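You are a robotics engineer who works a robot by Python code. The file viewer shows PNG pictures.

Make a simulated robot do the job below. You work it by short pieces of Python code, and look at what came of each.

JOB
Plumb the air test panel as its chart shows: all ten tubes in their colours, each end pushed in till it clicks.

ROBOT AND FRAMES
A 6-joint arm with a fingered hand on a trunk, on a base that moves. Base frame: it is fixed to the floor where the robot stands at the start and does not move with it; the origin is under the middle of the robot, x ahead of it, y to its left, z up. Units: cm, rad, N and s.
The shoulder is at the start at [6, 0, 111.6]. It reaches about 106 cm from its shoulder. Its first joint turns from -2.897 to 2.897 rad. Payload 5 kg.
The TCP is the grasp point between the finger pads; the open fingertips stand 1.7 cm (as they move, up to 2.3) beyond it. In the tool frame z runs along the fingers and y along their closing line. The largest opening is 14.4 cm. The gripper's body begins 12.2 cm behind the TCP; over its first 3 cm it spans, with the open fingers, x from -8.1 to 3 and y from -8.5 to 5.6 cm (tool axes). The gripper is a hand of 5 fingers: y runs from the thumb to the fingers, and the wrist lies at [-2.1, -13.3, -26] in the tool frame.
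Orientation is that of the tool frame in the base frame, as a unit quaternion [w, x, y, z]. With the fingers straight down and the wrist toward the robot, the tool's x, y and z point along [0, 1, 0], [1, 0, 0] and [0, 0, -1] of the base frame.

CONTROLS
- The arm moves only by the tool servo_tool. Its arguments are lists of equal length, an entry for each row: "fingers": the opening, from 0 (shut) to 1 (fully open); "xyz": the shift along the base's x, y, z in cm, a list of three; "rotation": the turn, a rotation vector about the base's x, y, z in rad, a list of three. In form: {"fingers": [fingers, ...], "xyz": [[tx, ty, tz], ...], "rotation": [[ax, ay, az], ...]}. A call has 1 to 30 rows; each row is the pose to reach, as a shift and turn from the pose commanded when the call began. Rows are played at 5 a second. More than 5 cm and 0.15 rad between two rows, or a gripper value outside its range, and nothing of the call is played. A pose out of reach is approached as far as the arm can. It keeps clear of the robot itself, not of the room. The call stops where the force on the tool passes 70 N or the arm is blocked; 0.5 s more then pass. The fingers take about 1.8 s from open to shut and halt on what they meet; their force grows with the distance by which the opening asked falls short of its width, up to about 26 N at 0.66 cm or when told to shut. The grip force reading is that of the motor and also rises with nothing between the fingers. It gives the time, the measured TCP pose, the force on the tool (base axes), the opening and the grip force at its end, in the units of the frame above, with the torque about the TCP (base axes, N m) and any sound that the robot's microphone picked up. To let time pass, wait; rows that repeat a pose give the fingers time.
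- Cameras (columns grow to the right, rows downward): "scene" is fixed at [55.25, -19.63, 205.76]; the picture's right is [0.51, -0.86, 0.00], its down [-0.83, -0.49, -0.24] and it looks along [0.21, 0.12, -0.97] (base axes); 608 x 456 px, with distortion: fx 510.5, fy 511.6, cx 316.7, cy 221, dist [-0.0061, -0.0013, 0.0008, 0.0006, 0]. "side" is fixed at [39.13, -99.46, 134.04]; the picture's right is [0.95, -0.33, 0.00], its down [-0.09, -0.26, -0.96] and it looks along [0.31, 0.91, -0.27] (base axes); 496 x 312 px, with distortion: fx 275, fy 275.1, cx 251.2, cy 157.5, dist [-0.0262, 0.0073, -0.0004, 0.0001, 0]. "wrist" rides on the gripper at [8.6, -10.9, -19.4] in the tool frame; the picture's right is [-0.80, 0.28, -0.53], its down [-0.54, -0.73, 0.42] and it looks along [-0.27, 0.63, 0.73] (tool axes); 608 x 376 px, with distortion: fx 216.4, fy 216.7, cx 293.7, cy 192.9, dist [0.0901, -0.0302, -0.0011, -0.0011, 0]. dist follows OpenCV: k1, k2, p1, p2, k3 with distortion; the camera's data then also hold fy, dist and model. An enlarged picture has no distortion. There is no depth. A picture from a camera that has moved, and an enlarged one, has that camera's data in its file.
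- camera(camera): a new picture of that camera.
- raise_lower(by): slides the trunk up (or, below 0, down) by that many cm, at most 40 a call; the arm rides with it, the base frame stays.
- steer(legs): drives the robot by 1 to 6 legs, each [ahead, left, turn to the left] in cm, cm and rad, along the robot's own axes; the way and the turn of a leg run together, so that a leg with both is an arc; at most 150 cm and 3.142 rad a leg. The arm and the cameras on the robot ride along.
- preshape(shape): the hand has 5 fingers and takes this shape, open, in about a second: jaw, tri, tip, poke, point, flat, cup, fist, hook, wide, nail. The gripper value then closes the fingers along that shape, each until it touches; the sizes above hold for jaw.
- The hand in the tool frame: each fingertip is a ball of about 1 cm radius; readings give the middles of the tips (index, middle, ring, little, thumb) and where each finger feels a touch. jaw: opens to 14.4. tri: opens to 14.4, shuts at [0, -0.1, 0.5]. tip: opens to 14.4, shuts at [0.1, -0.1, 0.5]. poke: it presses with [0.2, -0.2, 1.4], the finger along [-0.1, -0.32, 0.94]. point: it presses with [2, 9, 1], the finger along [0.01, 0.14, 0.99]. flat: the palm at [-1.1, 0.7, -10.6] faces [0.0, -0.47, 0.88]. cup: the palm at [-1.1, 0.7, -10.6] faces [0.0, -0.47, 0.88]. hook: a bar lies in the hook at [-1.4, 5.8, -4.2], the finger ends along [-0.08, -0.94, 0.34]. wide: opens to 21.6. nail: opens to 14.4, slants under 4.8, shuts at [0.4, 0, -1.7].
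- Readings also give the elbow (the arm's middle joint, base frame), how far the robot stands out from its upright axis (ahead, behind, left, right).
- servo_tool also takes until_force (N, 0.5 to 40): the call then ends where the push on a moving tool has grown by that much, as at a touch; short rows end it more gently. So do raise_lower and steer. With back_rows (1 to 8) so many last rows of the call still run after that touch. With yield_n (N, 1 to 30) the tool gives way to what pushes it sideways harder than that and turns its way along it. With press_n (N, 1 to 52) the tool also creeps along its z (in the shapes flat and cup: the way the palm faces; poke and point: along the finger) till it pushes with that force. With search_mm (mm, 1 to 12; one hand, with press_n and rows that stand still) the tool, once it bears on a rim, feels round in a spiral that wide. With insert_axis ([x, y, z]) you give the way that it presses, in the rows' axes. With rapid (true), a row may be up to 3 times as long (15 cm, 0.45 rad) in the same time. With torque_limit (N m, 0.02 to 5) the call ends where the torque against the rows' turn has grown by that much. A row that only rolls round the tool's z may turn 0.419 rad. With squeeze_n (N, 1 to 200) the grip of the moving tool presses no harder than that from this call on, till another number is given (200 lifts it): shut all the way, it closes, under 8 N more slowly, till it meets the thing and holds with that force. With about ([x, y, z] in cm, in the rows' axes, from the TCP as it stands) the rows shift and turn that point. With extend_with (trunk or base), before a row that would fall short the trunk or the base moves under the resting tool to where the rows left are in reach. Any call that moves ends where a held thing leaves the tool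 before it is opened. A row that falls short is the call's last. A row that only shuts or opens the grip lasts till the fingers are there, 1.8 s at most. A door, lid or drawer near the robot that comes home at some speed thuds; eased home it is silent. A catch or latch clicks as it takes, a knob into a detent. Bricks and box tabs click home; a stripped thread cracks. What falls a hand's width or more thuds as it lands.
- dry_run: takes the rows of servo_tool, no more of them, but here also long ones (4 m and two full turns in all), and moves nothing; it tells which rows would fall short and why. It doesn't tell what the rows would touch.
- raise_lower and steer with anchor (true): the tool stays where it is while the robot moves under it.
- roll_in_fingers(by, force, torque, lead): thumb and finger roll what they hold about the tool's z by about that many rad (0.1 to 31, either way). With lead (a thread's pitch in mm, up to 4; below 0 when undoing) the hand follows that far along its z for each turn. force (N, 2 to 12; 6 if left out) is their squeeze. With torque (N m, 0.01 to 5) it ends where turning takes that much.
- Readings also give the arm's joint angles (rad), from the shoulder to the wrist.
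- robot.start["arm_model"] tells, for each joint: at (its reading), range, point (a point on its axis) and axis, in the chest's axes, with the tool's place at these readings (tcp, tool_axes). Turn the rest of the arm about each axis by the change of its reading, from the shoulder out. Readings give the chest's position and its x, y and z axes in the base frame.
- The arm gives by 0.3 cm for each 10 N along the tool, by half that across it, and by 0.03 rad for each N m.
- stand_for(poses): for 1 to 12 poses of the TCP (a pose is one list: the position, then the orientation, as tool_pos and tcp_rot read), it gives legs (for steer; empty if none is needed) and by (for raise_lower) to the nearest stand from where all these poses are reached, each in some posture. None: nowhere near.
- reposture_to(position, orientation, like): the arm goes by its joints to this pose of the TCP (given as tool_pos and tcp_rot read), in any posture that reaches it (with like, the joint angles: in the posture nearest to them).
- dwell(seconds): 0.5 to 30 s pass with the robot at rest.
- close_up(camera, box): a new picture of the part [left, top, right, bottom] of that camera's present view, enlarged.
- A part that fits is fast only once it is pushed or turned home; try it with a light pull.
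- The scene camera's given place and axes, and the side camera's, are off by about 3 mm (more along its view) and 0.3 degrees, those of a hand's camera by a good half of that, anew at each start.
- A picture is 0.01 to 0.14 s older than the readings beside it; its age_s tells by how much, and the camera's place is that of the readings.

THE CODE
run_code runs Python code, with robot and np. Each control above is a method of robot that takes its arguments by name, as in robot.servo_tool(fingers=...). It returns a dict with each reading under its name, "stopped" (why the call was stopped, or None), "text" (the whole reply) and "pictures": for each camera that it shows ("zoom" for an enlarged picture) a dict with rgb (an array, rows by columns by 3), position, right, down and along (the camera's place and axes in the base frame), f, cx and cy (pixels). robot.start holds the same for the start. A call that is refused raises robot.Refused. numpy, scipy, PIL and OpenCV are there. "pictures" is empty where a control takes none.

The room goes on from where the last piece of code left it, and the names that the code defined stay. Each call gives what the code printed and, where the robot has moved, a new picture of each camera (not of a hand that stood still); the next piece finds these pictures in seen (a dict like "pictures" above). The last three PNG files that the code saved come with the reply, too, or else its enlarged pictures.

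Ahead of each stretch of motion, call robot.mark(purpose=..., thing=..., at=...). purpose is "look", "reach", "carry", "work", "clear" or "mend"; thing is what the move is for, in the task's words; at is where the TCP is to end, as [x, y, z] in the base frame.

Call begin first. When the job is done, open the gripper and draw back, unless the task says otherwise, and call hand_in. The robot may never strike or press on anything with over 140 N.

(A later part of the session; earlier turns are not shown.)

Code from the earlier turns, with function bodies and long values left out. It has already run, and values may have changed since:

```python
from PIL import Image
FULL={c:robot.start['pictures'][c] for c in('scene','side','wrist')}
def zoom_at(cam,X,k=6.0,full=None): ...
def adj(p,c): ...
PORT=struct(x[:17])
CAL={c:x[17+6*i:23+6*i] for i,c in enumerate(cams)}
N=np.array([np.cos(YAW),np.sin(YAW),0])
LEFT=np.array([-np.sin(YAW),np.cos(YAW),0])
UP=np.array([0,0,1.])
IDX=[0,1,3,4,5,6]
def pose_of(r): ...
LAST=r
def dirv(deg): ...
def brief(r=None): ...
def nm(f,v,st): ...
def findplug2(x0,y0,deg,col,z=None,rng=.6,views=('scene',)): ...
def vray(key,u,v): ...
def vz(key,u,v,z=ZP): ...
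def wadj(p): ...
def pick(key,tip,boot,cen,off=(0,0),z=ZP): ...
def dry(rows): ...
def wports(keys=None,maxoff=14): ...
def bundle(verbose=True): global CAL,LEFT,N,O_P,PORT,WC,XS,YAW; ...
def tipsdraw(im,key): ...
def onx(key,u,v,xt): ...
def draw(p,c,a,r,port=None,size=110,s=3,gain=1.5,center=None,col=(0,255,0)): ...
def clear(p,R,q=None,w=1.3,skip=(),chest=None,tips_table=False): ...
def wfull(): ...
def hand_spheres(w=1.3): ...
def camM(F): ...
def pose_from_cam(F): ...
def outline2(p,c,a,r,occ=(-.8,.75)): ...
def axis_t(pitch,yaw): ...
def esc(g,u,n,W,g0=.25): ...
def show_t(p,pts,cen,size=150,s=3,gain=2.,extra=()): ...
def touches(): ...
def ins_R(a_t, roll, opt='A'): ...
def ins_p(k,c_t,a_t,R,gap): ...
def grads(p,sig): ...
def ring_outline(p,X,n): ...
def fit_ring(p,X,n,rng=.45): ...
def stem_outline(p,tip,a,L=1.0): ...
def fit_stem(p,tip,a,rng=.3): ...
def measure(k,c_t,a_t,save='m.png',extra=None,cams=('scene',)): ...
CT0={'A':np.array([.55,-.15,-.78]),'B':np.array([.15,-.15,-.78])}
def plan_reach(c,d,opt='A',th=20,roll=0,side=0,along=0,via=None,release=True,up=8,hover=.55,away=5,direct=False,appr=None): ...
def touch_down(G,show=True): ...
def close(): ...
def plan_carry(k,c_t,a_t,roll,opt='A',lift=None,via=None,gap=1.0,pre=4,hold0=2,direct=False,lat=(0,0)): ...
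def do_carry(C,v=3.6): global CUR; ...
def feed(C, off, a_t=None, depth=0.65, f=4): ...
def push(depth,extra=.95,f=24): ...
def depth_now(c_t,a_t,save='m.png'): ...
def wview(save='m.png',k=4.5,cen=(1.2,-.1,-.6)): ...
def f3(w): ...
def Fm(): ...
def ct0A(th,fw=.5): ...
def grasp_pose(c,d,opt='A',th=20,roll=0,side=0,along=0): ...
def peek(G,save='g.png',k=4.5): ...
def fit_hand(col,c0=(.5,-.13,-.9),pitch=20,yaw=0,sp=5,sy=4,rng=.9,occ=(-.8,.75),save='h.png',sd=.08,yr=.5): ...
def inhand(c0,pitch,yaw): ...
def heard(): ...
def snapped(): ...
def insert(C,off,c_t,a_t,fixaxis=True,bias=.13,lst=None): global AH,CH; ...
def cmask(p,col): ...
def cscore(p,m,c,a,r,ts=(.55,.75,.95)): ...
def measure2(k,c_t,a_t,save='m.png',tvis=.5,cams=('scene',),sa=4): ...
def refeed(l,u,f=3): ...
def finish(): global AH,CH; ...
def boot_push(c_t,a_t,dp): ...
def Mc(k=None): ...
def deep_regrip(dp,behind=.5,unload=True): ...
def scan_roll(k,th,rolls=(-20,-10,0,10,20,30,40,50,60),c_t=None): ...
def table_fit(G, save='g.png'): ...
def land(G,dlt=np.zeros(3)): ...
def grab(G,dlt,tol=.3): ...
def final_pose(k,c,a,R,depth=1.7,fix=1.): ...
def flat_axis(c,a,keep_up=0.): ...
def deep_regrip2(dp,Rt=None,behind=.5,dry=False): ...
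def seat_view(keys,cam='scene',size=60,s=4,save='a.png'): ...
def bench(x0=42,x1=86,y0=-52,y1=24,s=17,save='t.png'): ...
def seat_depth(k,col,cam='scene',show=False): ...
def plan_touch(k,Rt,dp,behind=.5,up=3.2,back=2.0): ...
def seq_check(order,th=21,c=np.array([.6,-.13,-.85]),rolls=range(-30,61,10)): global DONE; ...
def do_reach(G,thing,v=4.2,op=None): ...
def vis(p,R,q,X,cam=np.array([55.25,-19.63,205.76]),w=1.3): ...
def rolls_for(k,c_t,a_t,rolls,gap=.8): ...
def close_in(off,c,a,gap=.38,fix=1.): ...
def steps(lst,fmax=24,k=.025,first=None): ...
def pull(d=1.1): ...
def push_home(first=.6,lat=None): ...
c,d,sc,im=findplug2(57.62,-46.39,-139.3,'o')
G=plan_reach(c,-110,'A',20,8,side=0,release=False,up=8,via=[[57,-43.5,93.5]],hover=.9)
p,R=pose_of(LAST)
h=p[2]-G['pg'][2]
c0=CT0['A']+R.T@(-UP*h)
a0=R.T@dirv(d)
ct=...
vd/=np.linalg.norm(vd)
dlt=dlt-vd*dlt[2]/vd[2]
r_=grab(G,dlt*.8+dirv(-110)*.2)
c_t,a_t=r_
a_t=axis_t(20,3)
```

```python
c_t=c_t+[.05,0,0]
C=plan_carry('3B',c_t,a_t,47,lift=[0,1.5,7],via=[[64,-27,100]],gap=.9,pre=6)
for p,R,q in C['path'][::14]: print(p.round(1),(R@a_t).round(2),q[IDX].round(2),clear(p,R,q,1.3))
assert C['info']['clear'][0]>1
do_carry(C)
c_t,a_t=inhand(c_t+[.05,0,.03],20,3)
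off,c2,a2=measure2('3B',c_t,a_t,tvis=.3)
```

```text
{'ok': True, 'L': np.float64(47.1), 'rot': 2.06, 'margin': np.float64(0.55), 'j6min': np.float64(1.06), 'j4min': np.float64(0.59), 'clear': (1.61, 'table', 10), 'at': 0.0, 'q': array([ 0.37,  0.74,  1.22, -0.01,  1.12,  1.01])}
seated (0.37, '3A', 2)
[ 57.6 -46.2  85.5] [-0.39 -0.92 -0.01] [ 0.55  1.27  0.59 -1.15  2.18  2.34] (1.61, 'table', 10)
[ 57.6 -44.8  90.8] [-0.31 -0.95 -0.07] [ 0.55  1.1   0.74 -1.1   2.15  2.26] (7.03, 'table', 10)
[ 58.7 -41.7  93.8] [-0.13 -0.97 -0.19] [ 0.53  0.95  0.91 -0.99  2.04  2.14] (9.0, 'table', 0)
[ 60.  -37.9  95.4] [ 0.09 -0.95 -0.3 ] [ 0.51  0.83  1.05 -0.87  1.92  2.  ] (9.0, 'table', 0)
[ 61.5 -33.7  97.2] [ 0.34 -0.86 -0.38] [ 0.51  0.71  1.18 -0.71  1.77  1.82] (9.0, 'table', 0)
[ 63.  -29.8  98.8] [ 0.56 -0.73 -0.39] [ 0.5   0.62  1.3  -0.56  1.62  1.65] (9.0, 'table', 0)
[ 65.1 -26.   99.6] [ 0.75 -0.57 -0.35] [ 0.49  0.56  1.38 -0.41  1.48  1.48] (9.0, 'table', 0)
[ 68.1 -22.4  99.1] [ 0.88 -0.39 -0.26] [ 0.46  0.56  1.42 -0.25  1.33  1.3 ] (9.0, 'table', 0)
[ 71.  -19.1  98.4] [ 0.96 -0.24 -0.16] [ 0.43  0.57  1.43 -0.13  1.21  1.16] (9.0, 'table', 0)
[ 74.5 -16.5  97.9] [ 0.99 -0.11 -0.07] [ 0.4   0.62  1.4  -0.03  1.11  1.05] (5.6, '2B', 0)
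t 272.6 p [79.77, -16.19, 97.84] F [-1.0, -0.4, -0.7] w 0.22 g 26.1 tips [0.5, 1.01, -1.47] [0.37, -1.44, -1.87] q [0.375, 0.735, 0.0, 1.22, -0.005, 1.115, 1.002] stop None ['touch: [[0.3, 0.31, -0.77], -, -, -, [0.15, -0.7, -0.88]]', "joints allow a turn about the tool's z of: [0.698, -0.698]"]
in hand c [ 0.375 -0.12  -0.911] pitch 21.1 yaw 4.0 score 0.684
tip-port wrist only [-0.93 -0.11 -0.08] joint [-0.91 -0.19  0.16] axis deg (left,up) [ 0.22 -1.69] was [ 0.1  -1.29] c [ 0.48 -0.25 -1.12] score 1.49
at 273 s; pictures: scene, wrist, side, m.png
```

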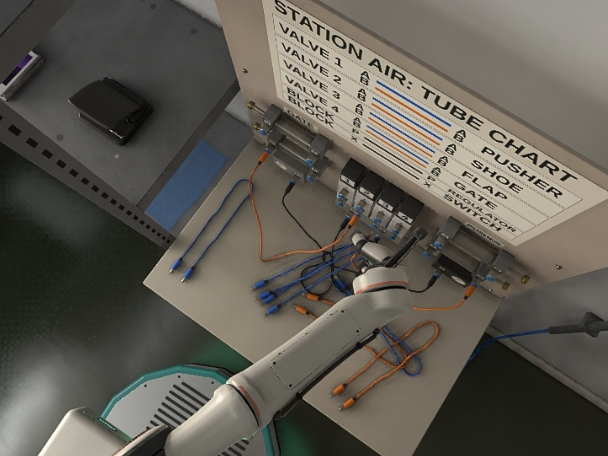

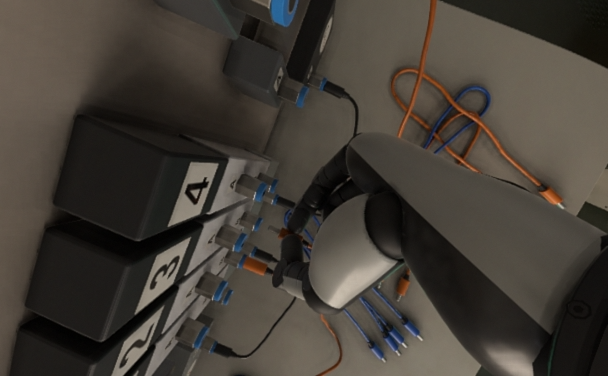

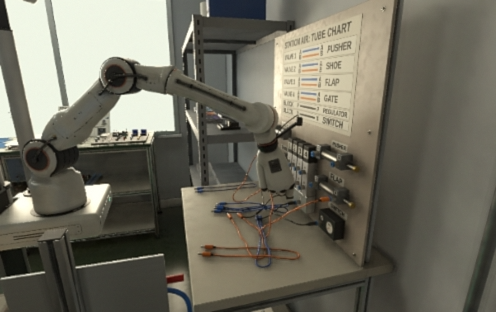

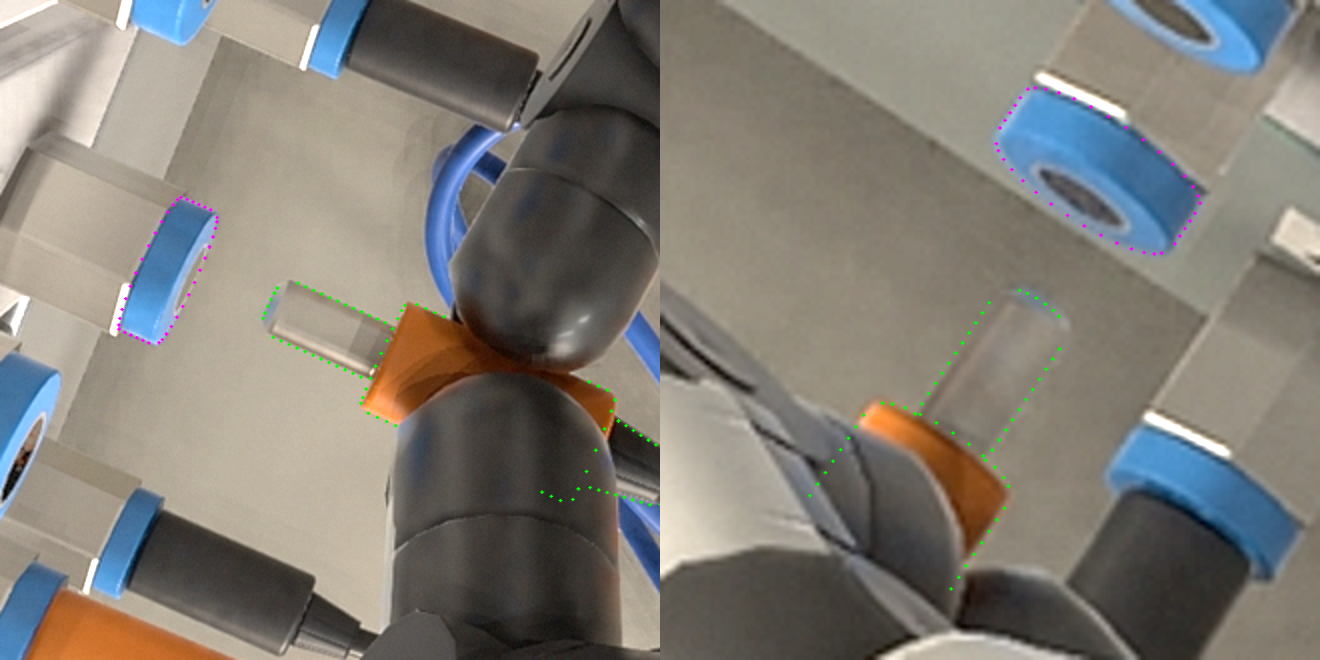

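```python
off=N*-.92+LEFT*-.17+UP*.10
C['c_t']=c_t;feed(C,off,None)
dp,CH,AH,o2=depth_now(c_t,a_t);print(dp)
```

```text
t 274.5 p [80.9, -16.31, 97.69] F [0.1, 0.9, -1.9] w 0.18 g 26.2 tips [0.5, 1.01, -1.47] [0.26, -1.42, -1.82] q [0.37, 0.77, 0.0, 1.166, -0.016, 1.136, 1.009] stop stopped in row 7: the force on the tool changed by as much as was asked; the commanded pose now lies on the row's line, as far along as the tool got ['touch: [[0.42, 0.48, -0.8], -, -, -, [0.23, -0.7, -0.87]]', "joints allow a turn about the tool's z of: [0.524, -0.698]", "stopped in row 7: the force on the tool changed by as much as was asked; the commanded pose now lies on the row's line, as far along as the tool got"]
in hand c [ 0.358 -0.103 -0.914] pitch 22.4 yaw 2.4 score 0.68
tip-port (N,left,up): by pose [ 0.02  0.03 -0.21] wrist [ 0.13  0.06 -0.19] view [ 0.07  0.33 -0.94] ring 0.67
both [ 0.13  0.06 -0.19] axis [ 2.08 -1.1 ]
0.13107188506724476
at 275 s; pictures: scene, wrist, side, m.png
```

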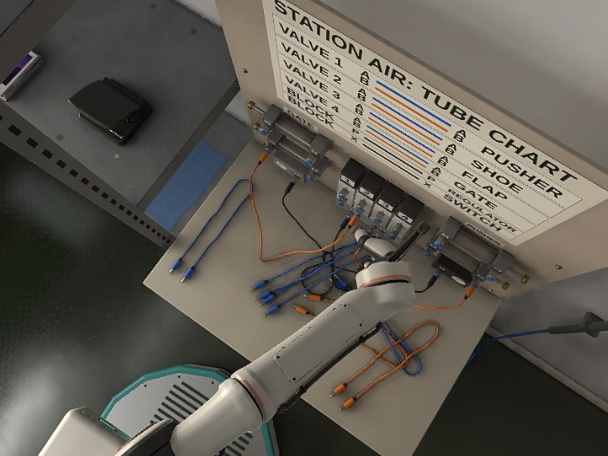

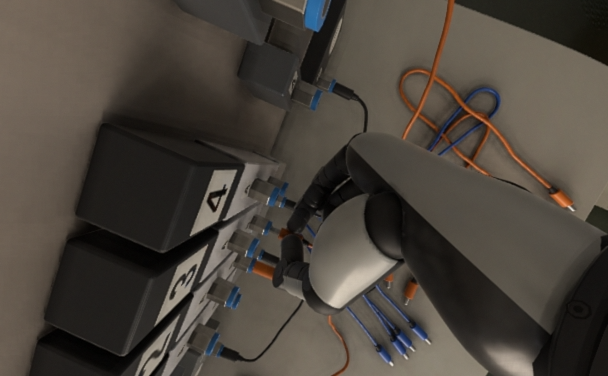

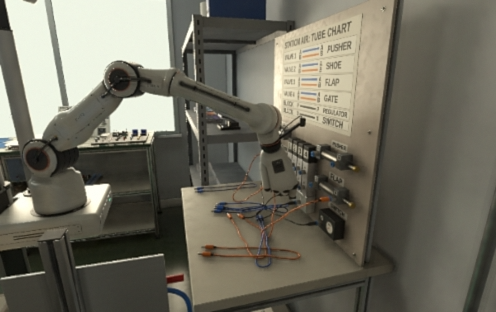

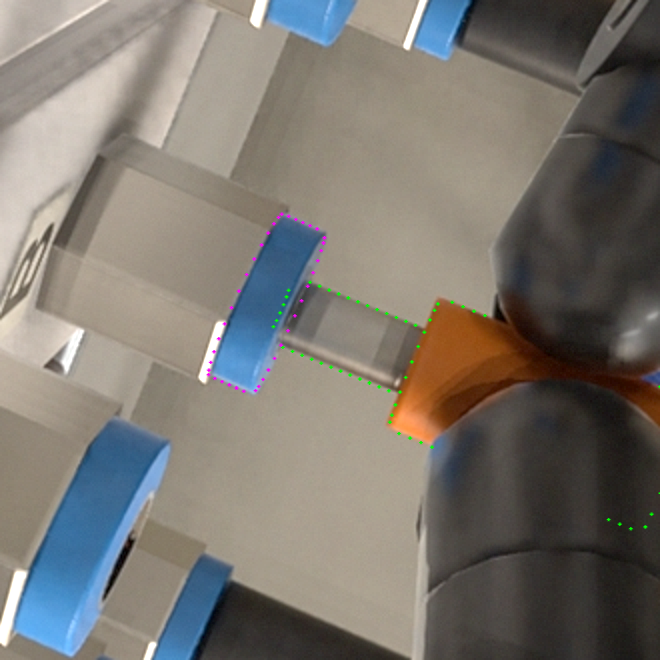

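```python
off2,c2,a2=measure2('3B',CH,AH,tvis=.3)
r=robot.dwell(seconds=.5) if 0 else None
print(LAST['wrist_torque'],Mc())
ps=adj(zoom_at('scene',PORT['3B']-N*.5),CAL['scene']);Image.fromarray(show_t(ps,[],PORT['3B']-N*.5,size=40,s=8,gain=1.8)).save('a.png')
```

```text
tip-port wrist only [ 0.13  0.06 -0.19] joint [ 0.15  0.02 -0.08] axis deg (left,up) [ 2.04 -1.03] was [ 2.08 -1.1 ] c [ 0.41 -0.16 -1.  ] score 1.53
[0.02, 0.06, 0.01] [ 1.394  0.65  -1.566]
at 275 s; pictures: m.png, a.png
```

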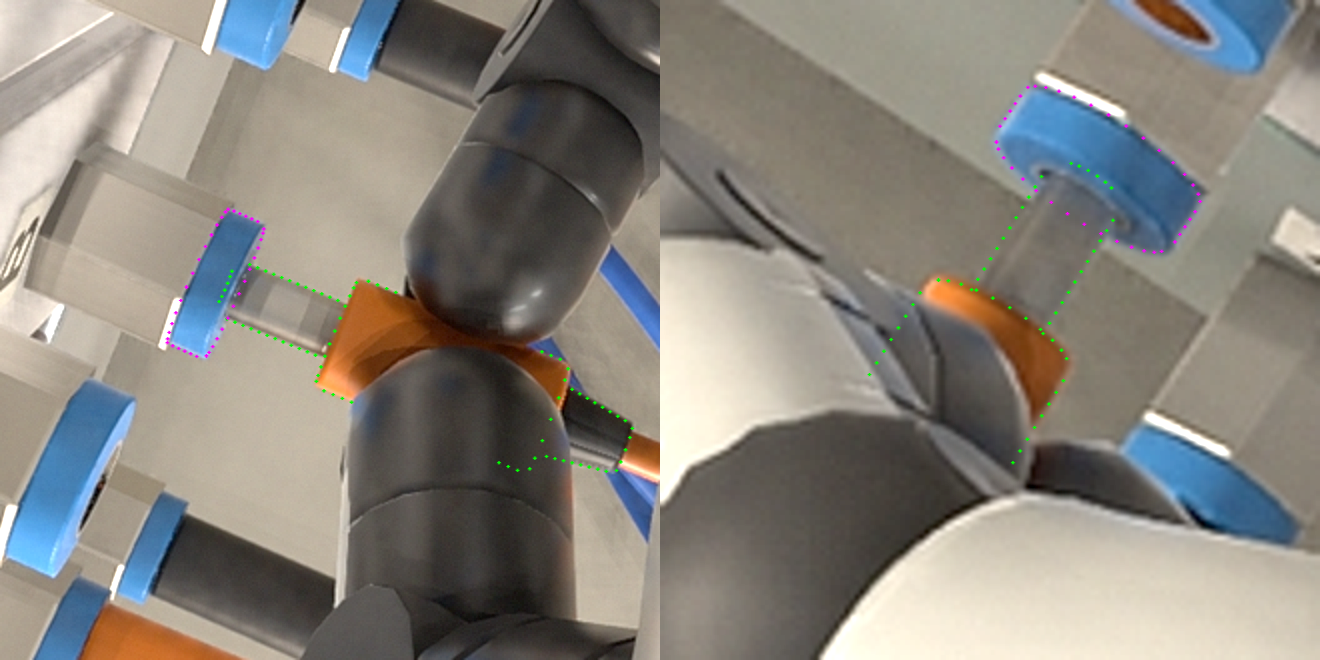

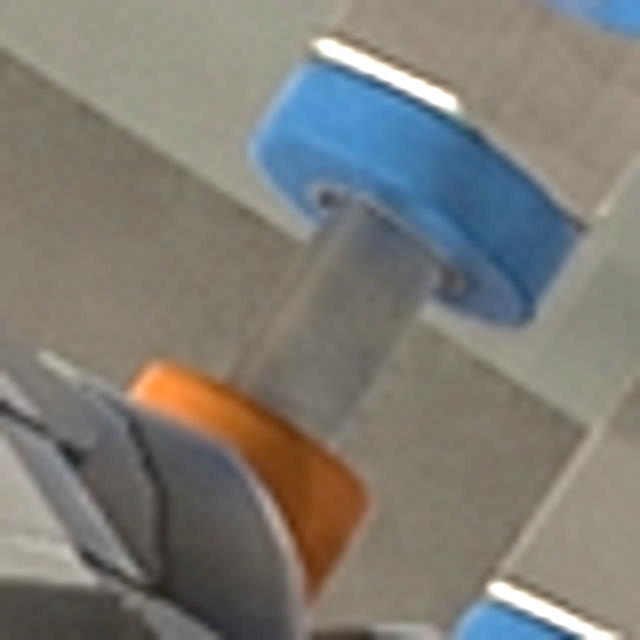

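```python
ok=steps([.5,.45],first=-UP*.04)
dp,CH,AH,o2=depth_now(CH,AH);print(dp)
```

```text
step 0.5 lat [ 0.   -0.04] F [-3.83  1.93  0.61] M [1.8 1.6] g 25.6 w 0.19 []
 step 0.45 lat [-0.02  0.02] F [-8.62  2.08 -0.03] M [ 3.3 -0.6] g 25.7 w 0.18 []
in hand c [ 0.277 -0.116 -0.935] pitch 24.0 yaw 0.5 score 0.603
tip-port (N,left,up): by pose [ 0.57  0.13 -0.26] wrist [ 0.72  0.1  -0.26] view [ 0.04  0.34 -0.94] ring 0.71
both [ 0.72  0.1  -0.26] axis [ 4.55 -0.76]
0.7186874387208068
at 276 s; pictures: scene, wrist, side, m.png
```

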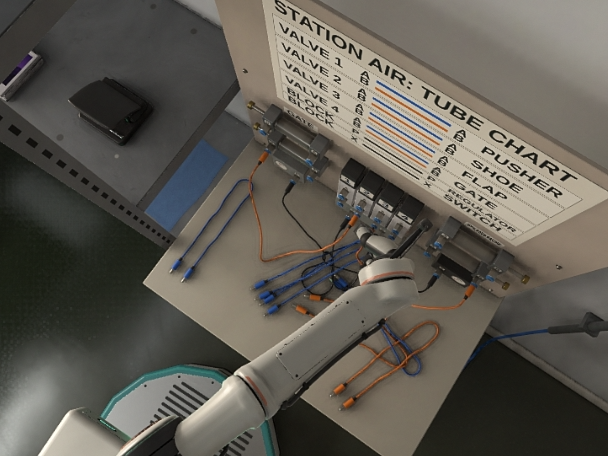

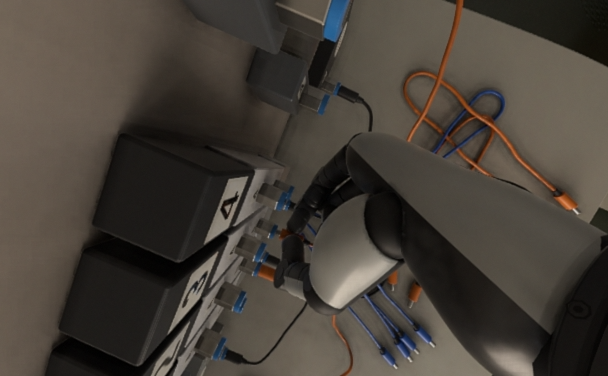

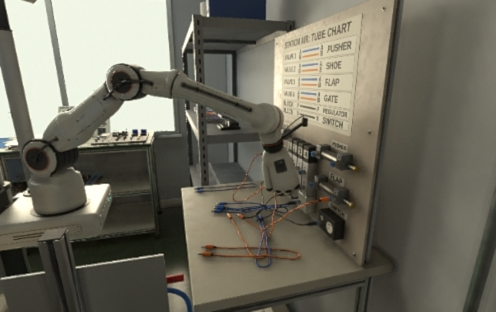

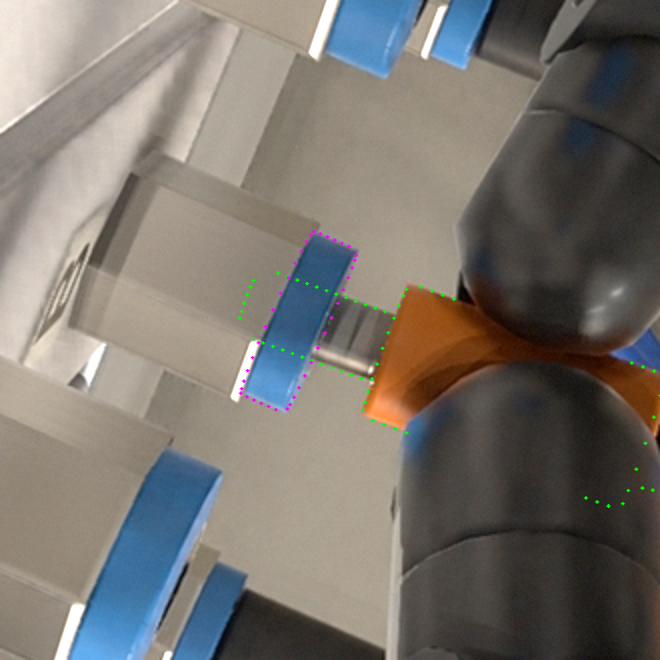

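```python
ok=steps([.3,.25,.2],first=LEFT*.07)
if ok: pull(max(-Fm()@N,4)*.045+.2);wview()
else: dp,CH,AH,o2=depth_now(CH-AH*.15,AH);print(dp)
```

```text
step 0.3 lat [ 0.07 -0.  ] F [-14.19   2.38   1.63] M [ 5.1 -5.8] g 25.8 w 0.18 []
 step 0.25 lat [0.08 0.07] F [-13.92   0.37   1.  ] M [10.5  0.4] g 26.0 w 0.18 []
 step 0.2 lat [-0.01  0.13] F [-11.19  -0.06  -0.54] M [0.9 0. ] g 26.2 w 0.17 ['heard: snap']
  home F [-13.76   0.72   0.5 ]
pull F [ 4.57  0.77 -3.75] w 0.12 []
at 280 s; pictures: scene, wrist, side, m.png
```

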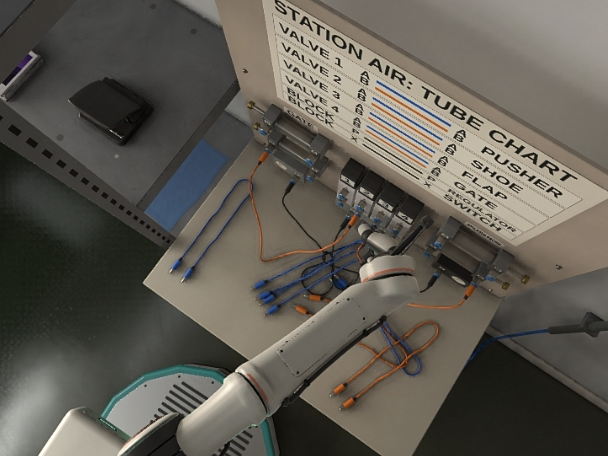

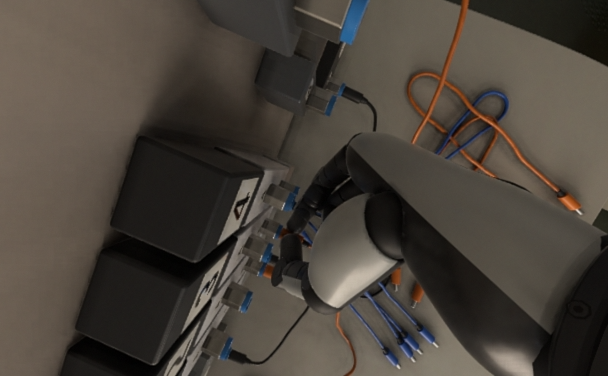

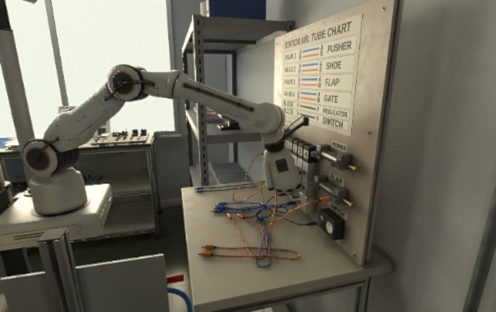

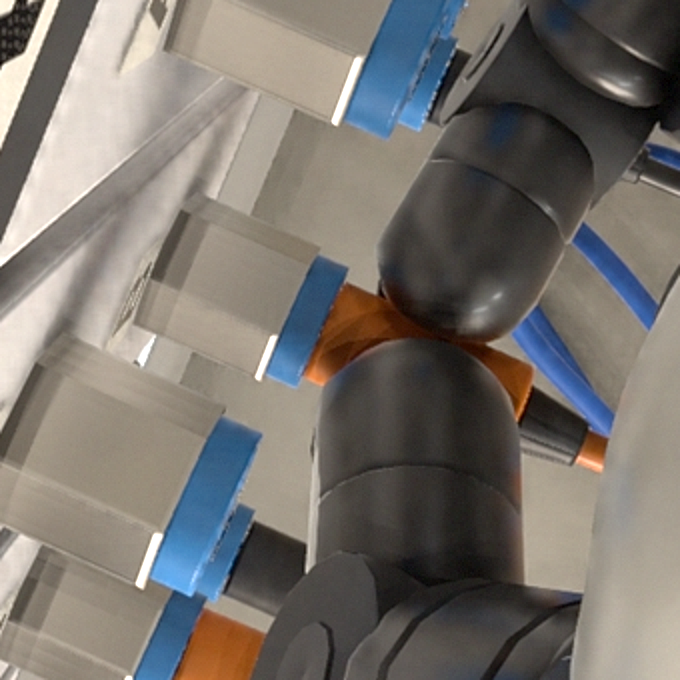

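```python
ps=robot.close_up(camera='side',box=[195,180,315,275])['pictures']['zoom'];Image.fromarray(np.clip(ps['rgb']*1.4,0,255).astype(np.uint8)).resize((ps['rgb'].shape[1]*3,ps['rgb'].shape[0]*3),Image.LANCZOS).save('s.png')
bench(44,84,-50,2,22)
```

```text
at 280 s; pictures: s.png, t.png
```

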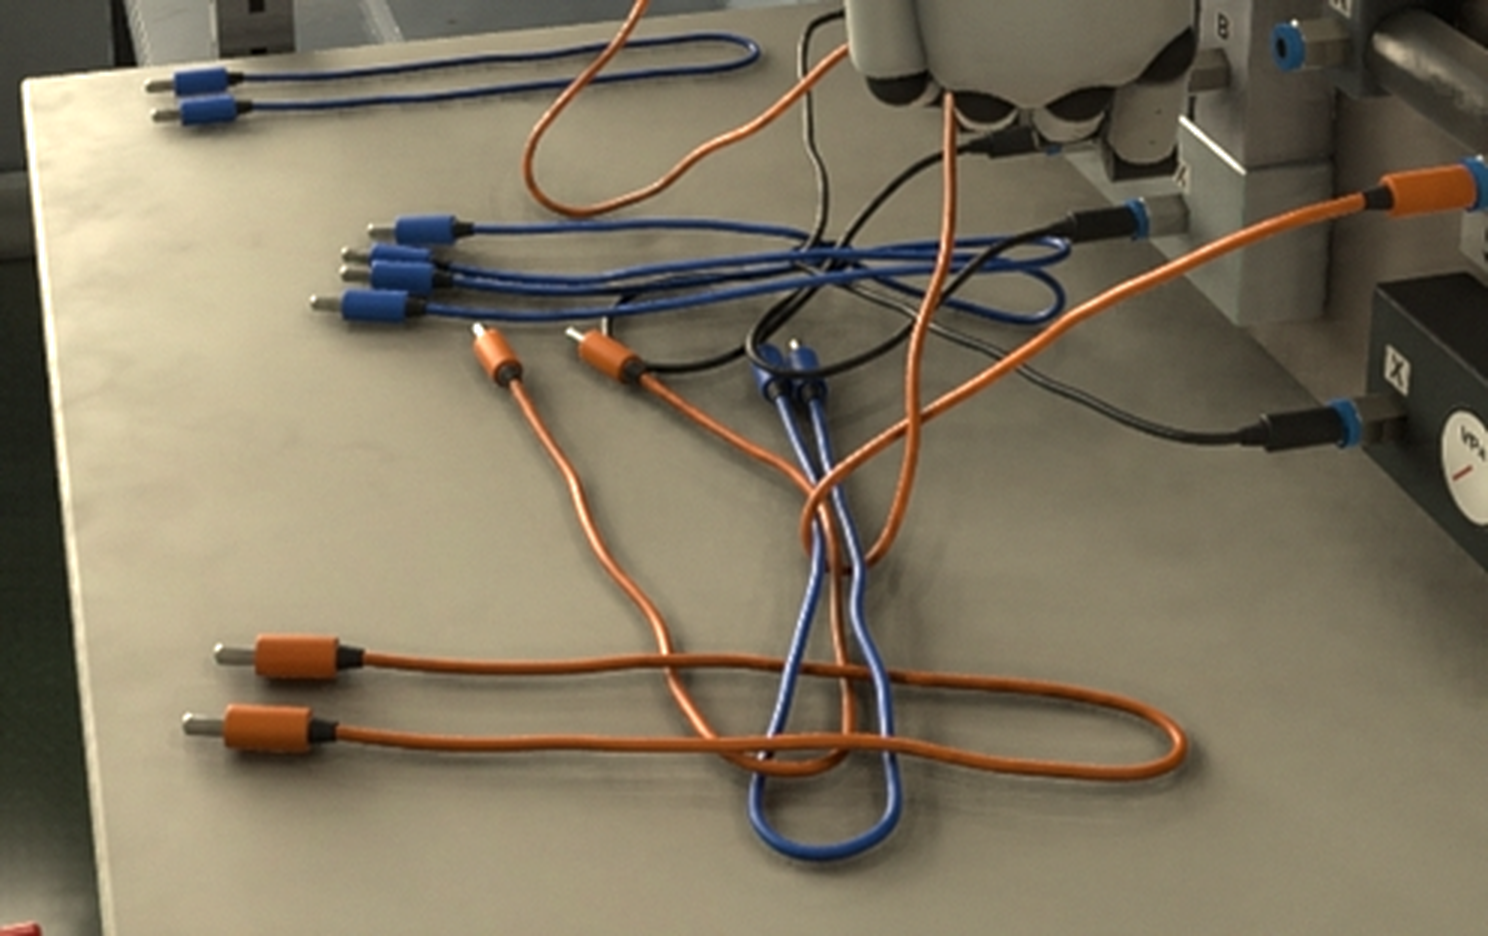

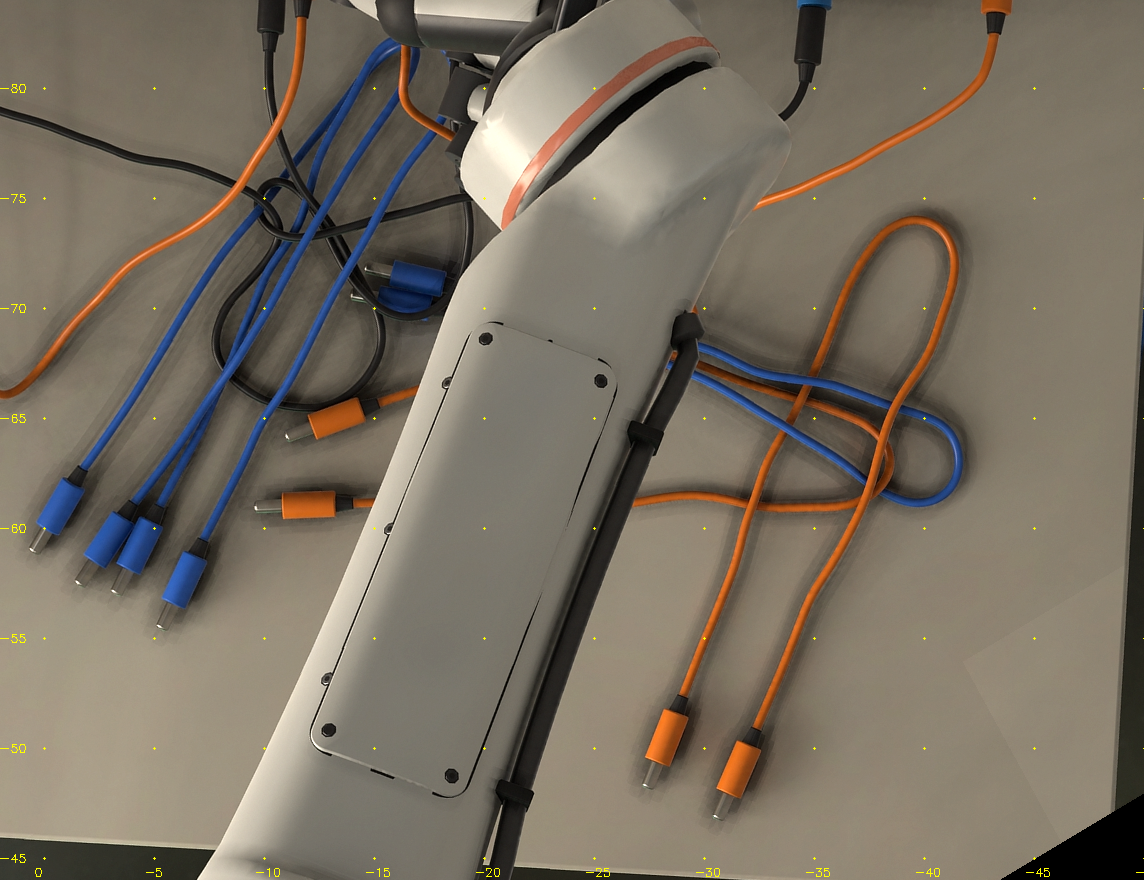

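```python
c,d,sc,im=findplug2(49.1,-31.5,157,'o');print(c,d,sc);Image.fromarray(im).save('a.png')
G=plan_reach(c,d,'A',20,-7,side=.1,up=7,away=6,via=[[62,-22,101]],hover=.8);G['side']=.1
for p,R,q in G['path'][::12]: print(p.round(1),(R@axis_t(20,0)).round(2),q[IDX].round(2),clear(p,R,q,2.3,skip=('3B',)))
rolls_for('PB',np.array([.55,-.14,-.88]),axis_t(20,1),[-30,-20,-10,0,10])
rolls_for('PB',np.array([.55,-.14,-.88]),axis_t(12,4),[-30,-20,-10,0,10])
```

```text
[ 49.03  -31.591  86.52 ] 157.46579739736873 0.44804804285049077
{'ok': True, 'L': np.float64(45.0), 'rot': 2.95, 'margin': np.float64(0.26), 'j6min': np.float64(1.14), 'j4min': np.float64(1.12), 'clear': (0.87, '4B', 6), 'at': 0.0, 'q': array([ 0.82,  1.01,  1.12, -0.15,  2.05, -2.73])}
at grasp (1.08, 'table', 2)
[ 82.1 -16.2  97.8] [ 1.   -0.02  0.04] [ 0.36  0.8   1.12 -0.03  1.16  1.02] (0.87, '4B', 6)
[ 77.5 -17.1  99.6] [1.   0.08 0.03] [ 0.4   0.69  1.25 -0.02  1.17  0.86] (3.54, '4B', 6)
[ 74.3 -17.4 100.2] [0.96 0.27 0.03] [ 0.43  0.66  1.27 -0.03  1.24  0.61] (5.8, '4B', 6)
[ 70.6 -18.5 100.5] [0.84 0.54 0.03] [ 0.48  0.66  1.26 -0.05  1.34  0.25] (7.13, 'FA', 8)
[ 67.5 -19.8 100.7] [0.65 0.76 0.05] [ 0.51  0.68  1.22 -0.07  1.43 -0.12] (7.96, 'FA', 8)
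[ 64.  -21.3 100.8] [0.32 0.94 0.08] [ 0.55  0.71  1.18 -0.09  1.55 -0.57] (9.0, 'table', 0)
[ 61.1 -22.8 100.1] [-0.    0.99  0.11] [ 0.58  0.74  1.15 -0.1   1.66 -0.98] (9.0, 'table', 0)
[ 58.3 -24.8  98.5] [-0.37  0.92  0.14] [ 0.61  0.79  1.12 -0.13  1.78 -1.44] (9.0, 'table', 0)
[ 55.9 -26.6  97. ] [-0.61  0.78  0.15] [ 0.65  0.82  1.12 -0.14  1.88 -1.82] (9.0, 'table', 0)
[ 53.2 -28.6  95.2] [-0.79  0.6   0.11] [ 0.71  0.86  1.13 -0.16  1.98 -2.21] (9.0, 'table', 0)
[ 50.9 -30.3  93.6] [-0.88  0.48  0.06] [ 0.77  0.88  1.14 -0.17  2.06 -2.5 ] (9.0, 'table', 0)
[ 49.3 -31.5  90.4] [-0.92  0.38  0.  ] [ 0.82  0.95  1.12 -0.19  2.12 -2.74] (5.88, 'table', 2)
-30 (2.3, 'cyl-1112b', 5) (2.88, 'PA', 3) vis (0.5, 5) (1.4, 5) [ 0.26  0.74  1.15 -1.66  1.17  1.72]
-20 (2.3, 'cyl-1112b', 5) (2.94, 'cyl-1112b', 5) vis (0.9, 21) (1.9, 21) [ 0.29  0.74  1.06 -1.4   1.13  1.56]
-10 (2.3, 'cyl-1112b', 0) (2.97, 'cyl-1112b', 0) vis (0.7, 21) (1.7, 21) [ 0.34  0.76  0.95 -1.14  1.15  1.36]
0 (2.29, 'cyl-1112b', 0) (2.96, 'cyl-1112b', 0) vis (1.4, 23) (2.1, 23) [ 0.39  0.81  0.8  -0.91  1.24  1.16]
10 (2.29, 'cyl-1112b', 0) (2.93, 'cyl-1112b', 0) vis (0.1, 23) (0.8, 28) [ 0.45  0.92  0.57 -0.75  1.41  0.96]
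-30 (0.48, 'panel', 31) (1.08, 'panel', 31) vis (-0.7, 5) (-0.1, 5) [ 0.24  0.83  0.98 -1.61  1.3   1.43]
-20 (0.48, 'panel', 31) (1.08, 'panel', 31) vis (-0.6, 21) (0.3, 21) [ 0.28  0.84  0.86 -1.37  1.3   1.27]
-10 (0.48, 'panel', 31) (1.08, 'panel', 31) vis (-0.9, 21) (0.0, 21) [ 0.33  0.89  0.7  -1.15  1.36  1.07]
0 (0.48, 'panel', 31) (1.08, 'panel', 31) vis (0.4, 23) (1.0, 23) [ 0.39  1.01  0.42 -0.99  1.54  0.83]
10 --
at 280 s; pictures: a.png
```

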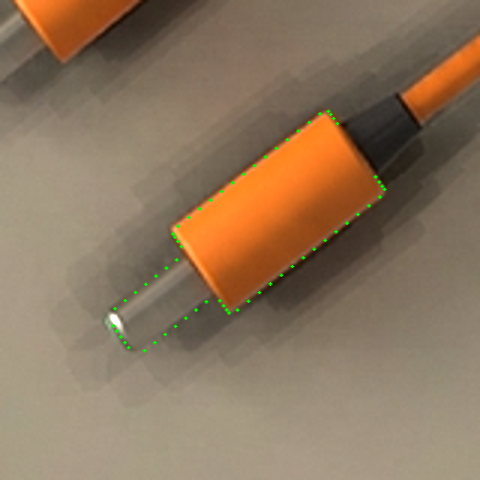

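```python
G=plan_reach(c,d,'A',21,-7,side=.1,up=7,away=6,via=[[62,-22,101]],hover=.8);G['side']=.1
do_reach(G,'orange tube end')
dlt=table_fit(G)
```

```text
{'ok': True, 'L': np.float64(45.0), 'rot': 2.95, 'margin': np.float64(0.26), 'j6min': np.float64(1.14), 'j4min': np.float64(1.1), 'clear': (0.87, '4B', 6), 'at': 0.0, 'q': array([ 0.82,  1.03,  1.1 , -0.17,  2.07, -2.72])}
at grasp (1.06, 'table', 2)
t 289.2 p [49.14, -31.64, 86.64] F [-0.6, 0.1, 0.6] w 2.31 g 0.0 tips [0.25, 2.28, -1.59] [0.31, -2.31, -1.83] q [0.82, 1.021, 0.0, 1.103, -0.161, 2.072, -2.721] stop None ["joints allow a turn about the tool's z of: [4.363, -0.175]"]
in hand c [ 0.159 -0.024  0.084] pitch 21.0 yaw 0.7 score 0.607
offset fwd,left -0.03 -0.2
at 289 s; pictures: scene, wrist, side, g.png
```

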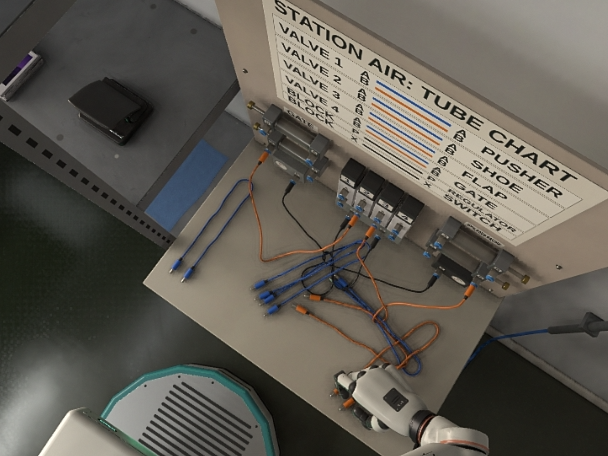

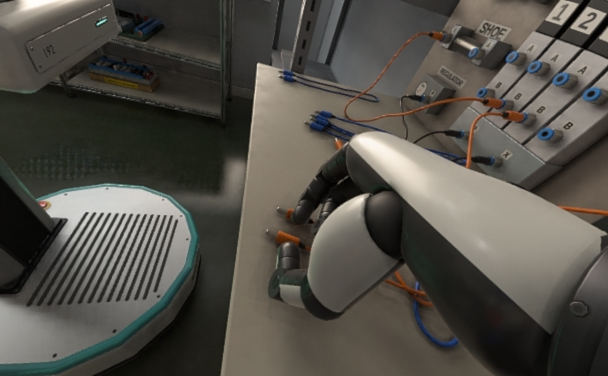

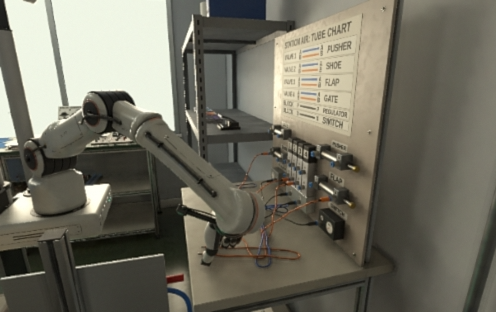

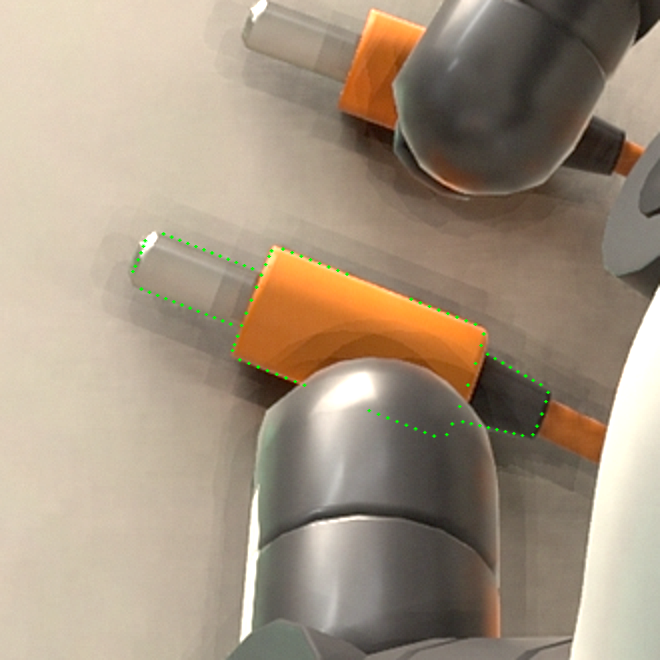

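```python
r_=grab(G,dirv(G['d'])*-.08)
```

```text
t 290.7 p [49.14, -31.52, 85.8] F [0.2, -0.7, 1.3] w 2.29 g 0.0 tips [0.25, 2.28, -1.59] [0.3, -2.14, -1.82] q [0.82, 1.038, 0.0, 1.093, -0.155, 2.061, -2.719] stop stopped in row 5: the force on the tool changed by as much as was asked; the commanded pose now lies on the row's line, as far along as the tool got ['touch: [-, -, -, -, [-0.46, -2.58, -0.69]]', "joints allow a turn about the tool's z of: [4.363, -0.175]", "stopped in row 5: the force on the tool changed by as much as was asked; the commanded pose now lies on the row's line, as far along as the tool got"]
plan z 85.65
t 293.6 p [49.17, -31.6, 85.87] F [0.4, 0.9, -0.1] w 0.34 g 3.0 tips [0.5, 1.11, -1.52] [0.29, -1.48, -1.84] q [0.82, 1.037, 0.0, 1.1, -0.155, 2.058, -2.719] stop None ['mean force: [-0.29, -0.12, 2.28]', 'touch: [[0.16, 0.4, -0.89], -, -, -, [0.1, -0.69, -0.86]]', "joints allow a turn about the tool's z of: [4.363, -0.175]"]
in hand c [ 0.595 -0.171 -0.815] pitch 20.9 yaw -0.0 score 0.554
at 294 s; pictures: scene, wrist, side, h.png
```

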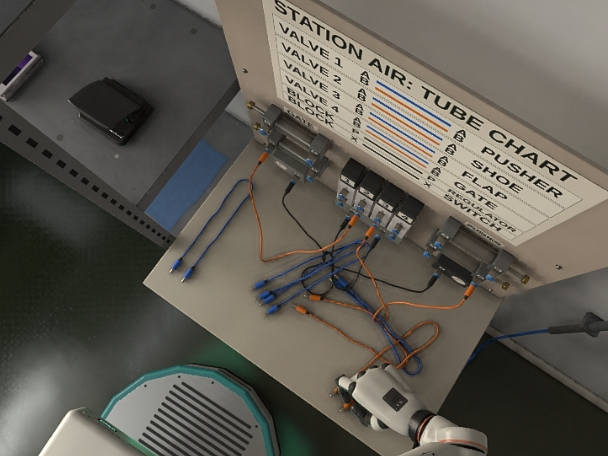

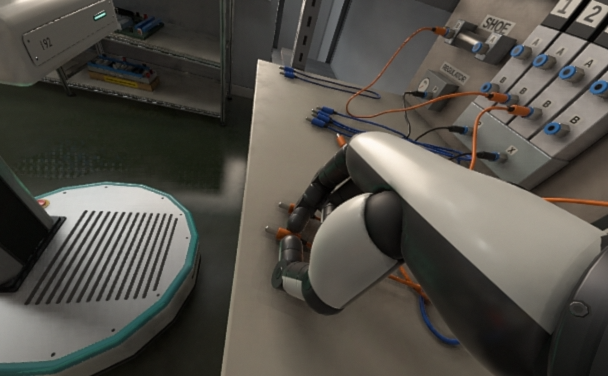

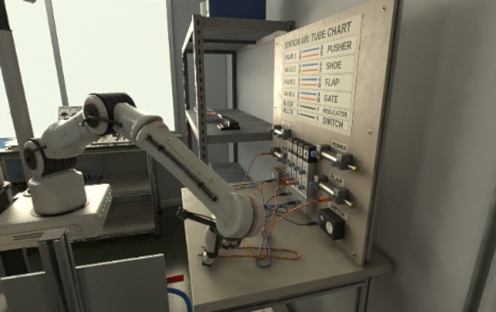

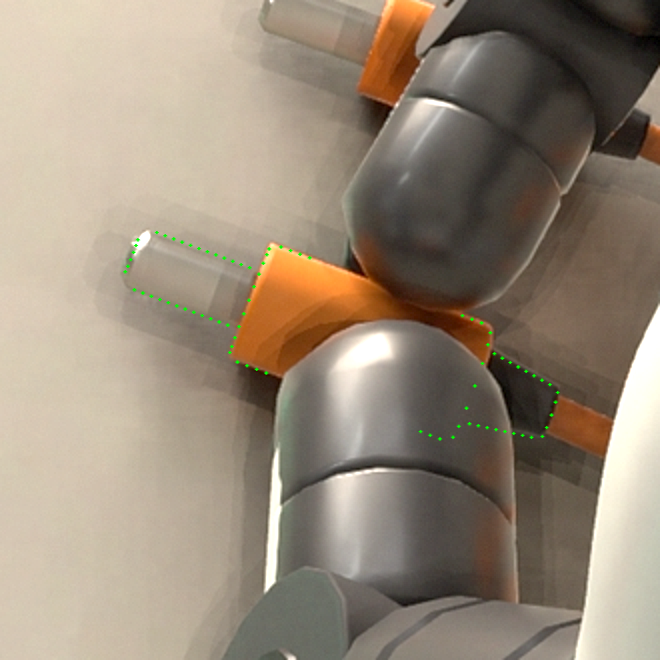

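```python
c_t,a_t=r_;c_t=c_t+[.05,0,0];a_t=axis_t(18.5,2)
C=plan_carry('PB',c_t,a_t,-8,lift=[1.5,-.5,7],via=[[61,-37,105]],gap=.9,pre=5)
for p,R,q in C['path'][::14]: print(p.round(1),(R@a_t).round(2),q[IDX].round(2),clear(p,R,q,1.3))
assert C['info']['clear'][0]>.9
do_carry(C)
c_t,a_t=inhand(c_t+[.05,0,.0],19,2)
off,c2,a2=measure2('PB',c_t,a_t,tvis=.3)
```

```text
{'ok': True, 'L': np.float64(42.8), 'rot': 3.36, 'margin': np.float64(0.28), 'j6min': np.float64(1.08), 'j4min': np.float64(0.98), 'clear': (1.35, 'table', 2), 'at': 0.0, 'q': array([ 0.36,  0.69,  1.04, -1.09,  1.13,  1.32])}
seated (2.38, 'cyl-1112b', 5)
[ 49.2 -31.6  85.9] [-0.91  0.41  0.04] [ 0.82  1.04  1.1  -0.16  2.06 -2.72] (1.35, 'table', 2)
[ 50.3 -32.   90.7] [-0.88  0.47  0.09] [ 0.78  0.95  1.08 -0.22  2.06 -2.53] (6.86, 'table', 2)
[ 52.1 -32.8  94.4] [-0.77  0.63  0.1 ] [ 0.7   0.88  1.05 -0.31  1.96 -2.15] (9.0, 'table', 0)
[ 54.4 -33.9  97.3] [-0.58  0.82  0.  ] [ 0.64  0.85  1.   -0.4   1.85 -1.72] (9.0, 'table', 0)
[ 57.1 -35.1 100.4] [-0.24  0.94 -0.22] [ 0.58  0.8   0.98 -0.52  1.72 -1.18] (9.0, 'table', 0)
[ 59.7 -36.3 103.3] [ 0.15  0.88 -0.45] [ 0.54  0.73  1.01 -0.64  1.58 -0.64] (9.0, 'table', 0)
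[ 62.6 -37.4 105.8] [ 0.51  0.66 -0.55] [ 0.49  0.66  1.07 -0.76  1.45 -0.11] (9.0, 'table', 0)
[ 66.3 -38.3 107.9] [ 0.79  0.38 -0.48] [ 0.44  0.6   1.14 -0.88  1.31  0.43] (9.0, 'table', 0)
[ 69.6 -39.2 109.7] [ 0.94  0.16 -0.31] [ 0.41  0.57  1.19 -0.98  1.21  0.85] (9.0, 'table', 0)
[ 73.4 -40.  111.3] [ 0.99 -0.   -0.1 ] [ 0.39  0.58  1.2  -1.06  1.12  1.22] (6.93, 'PB', 5)
t 301.1 p [78.31, -40.19, 111.35] F [0.2, -0.7, -1.3] w 0.15 g 11.2 tips [0.46, 0.99, -1.55] [0.46, -1.42, -1.68] q [0.36, 0.682, 0.0, 1.061, -1.091, 1.114, 1.337] stop None ['touch: [[0.28, 0.23, -0.83], -, -, -, [0.01, -0.67, -0.82]]', "joints allow a turn about the tool's z of: [0.349, -0.698]"]
in hand c [ 0.743 -0.205 -0.784] pitch 18.8 yaw 0.6 score 0.75
tip-port wrist only [-0.77  0.25 -0.27] joint [-0.76  0.14 -0.41] axis deg (left,up) [ 1.83 -0.24] was [ 1.77 -0.55] c [ 0.69 -0.12 -0.62] score 1.52
at 301 s; pictures: scene, wrist, side, m.png
```

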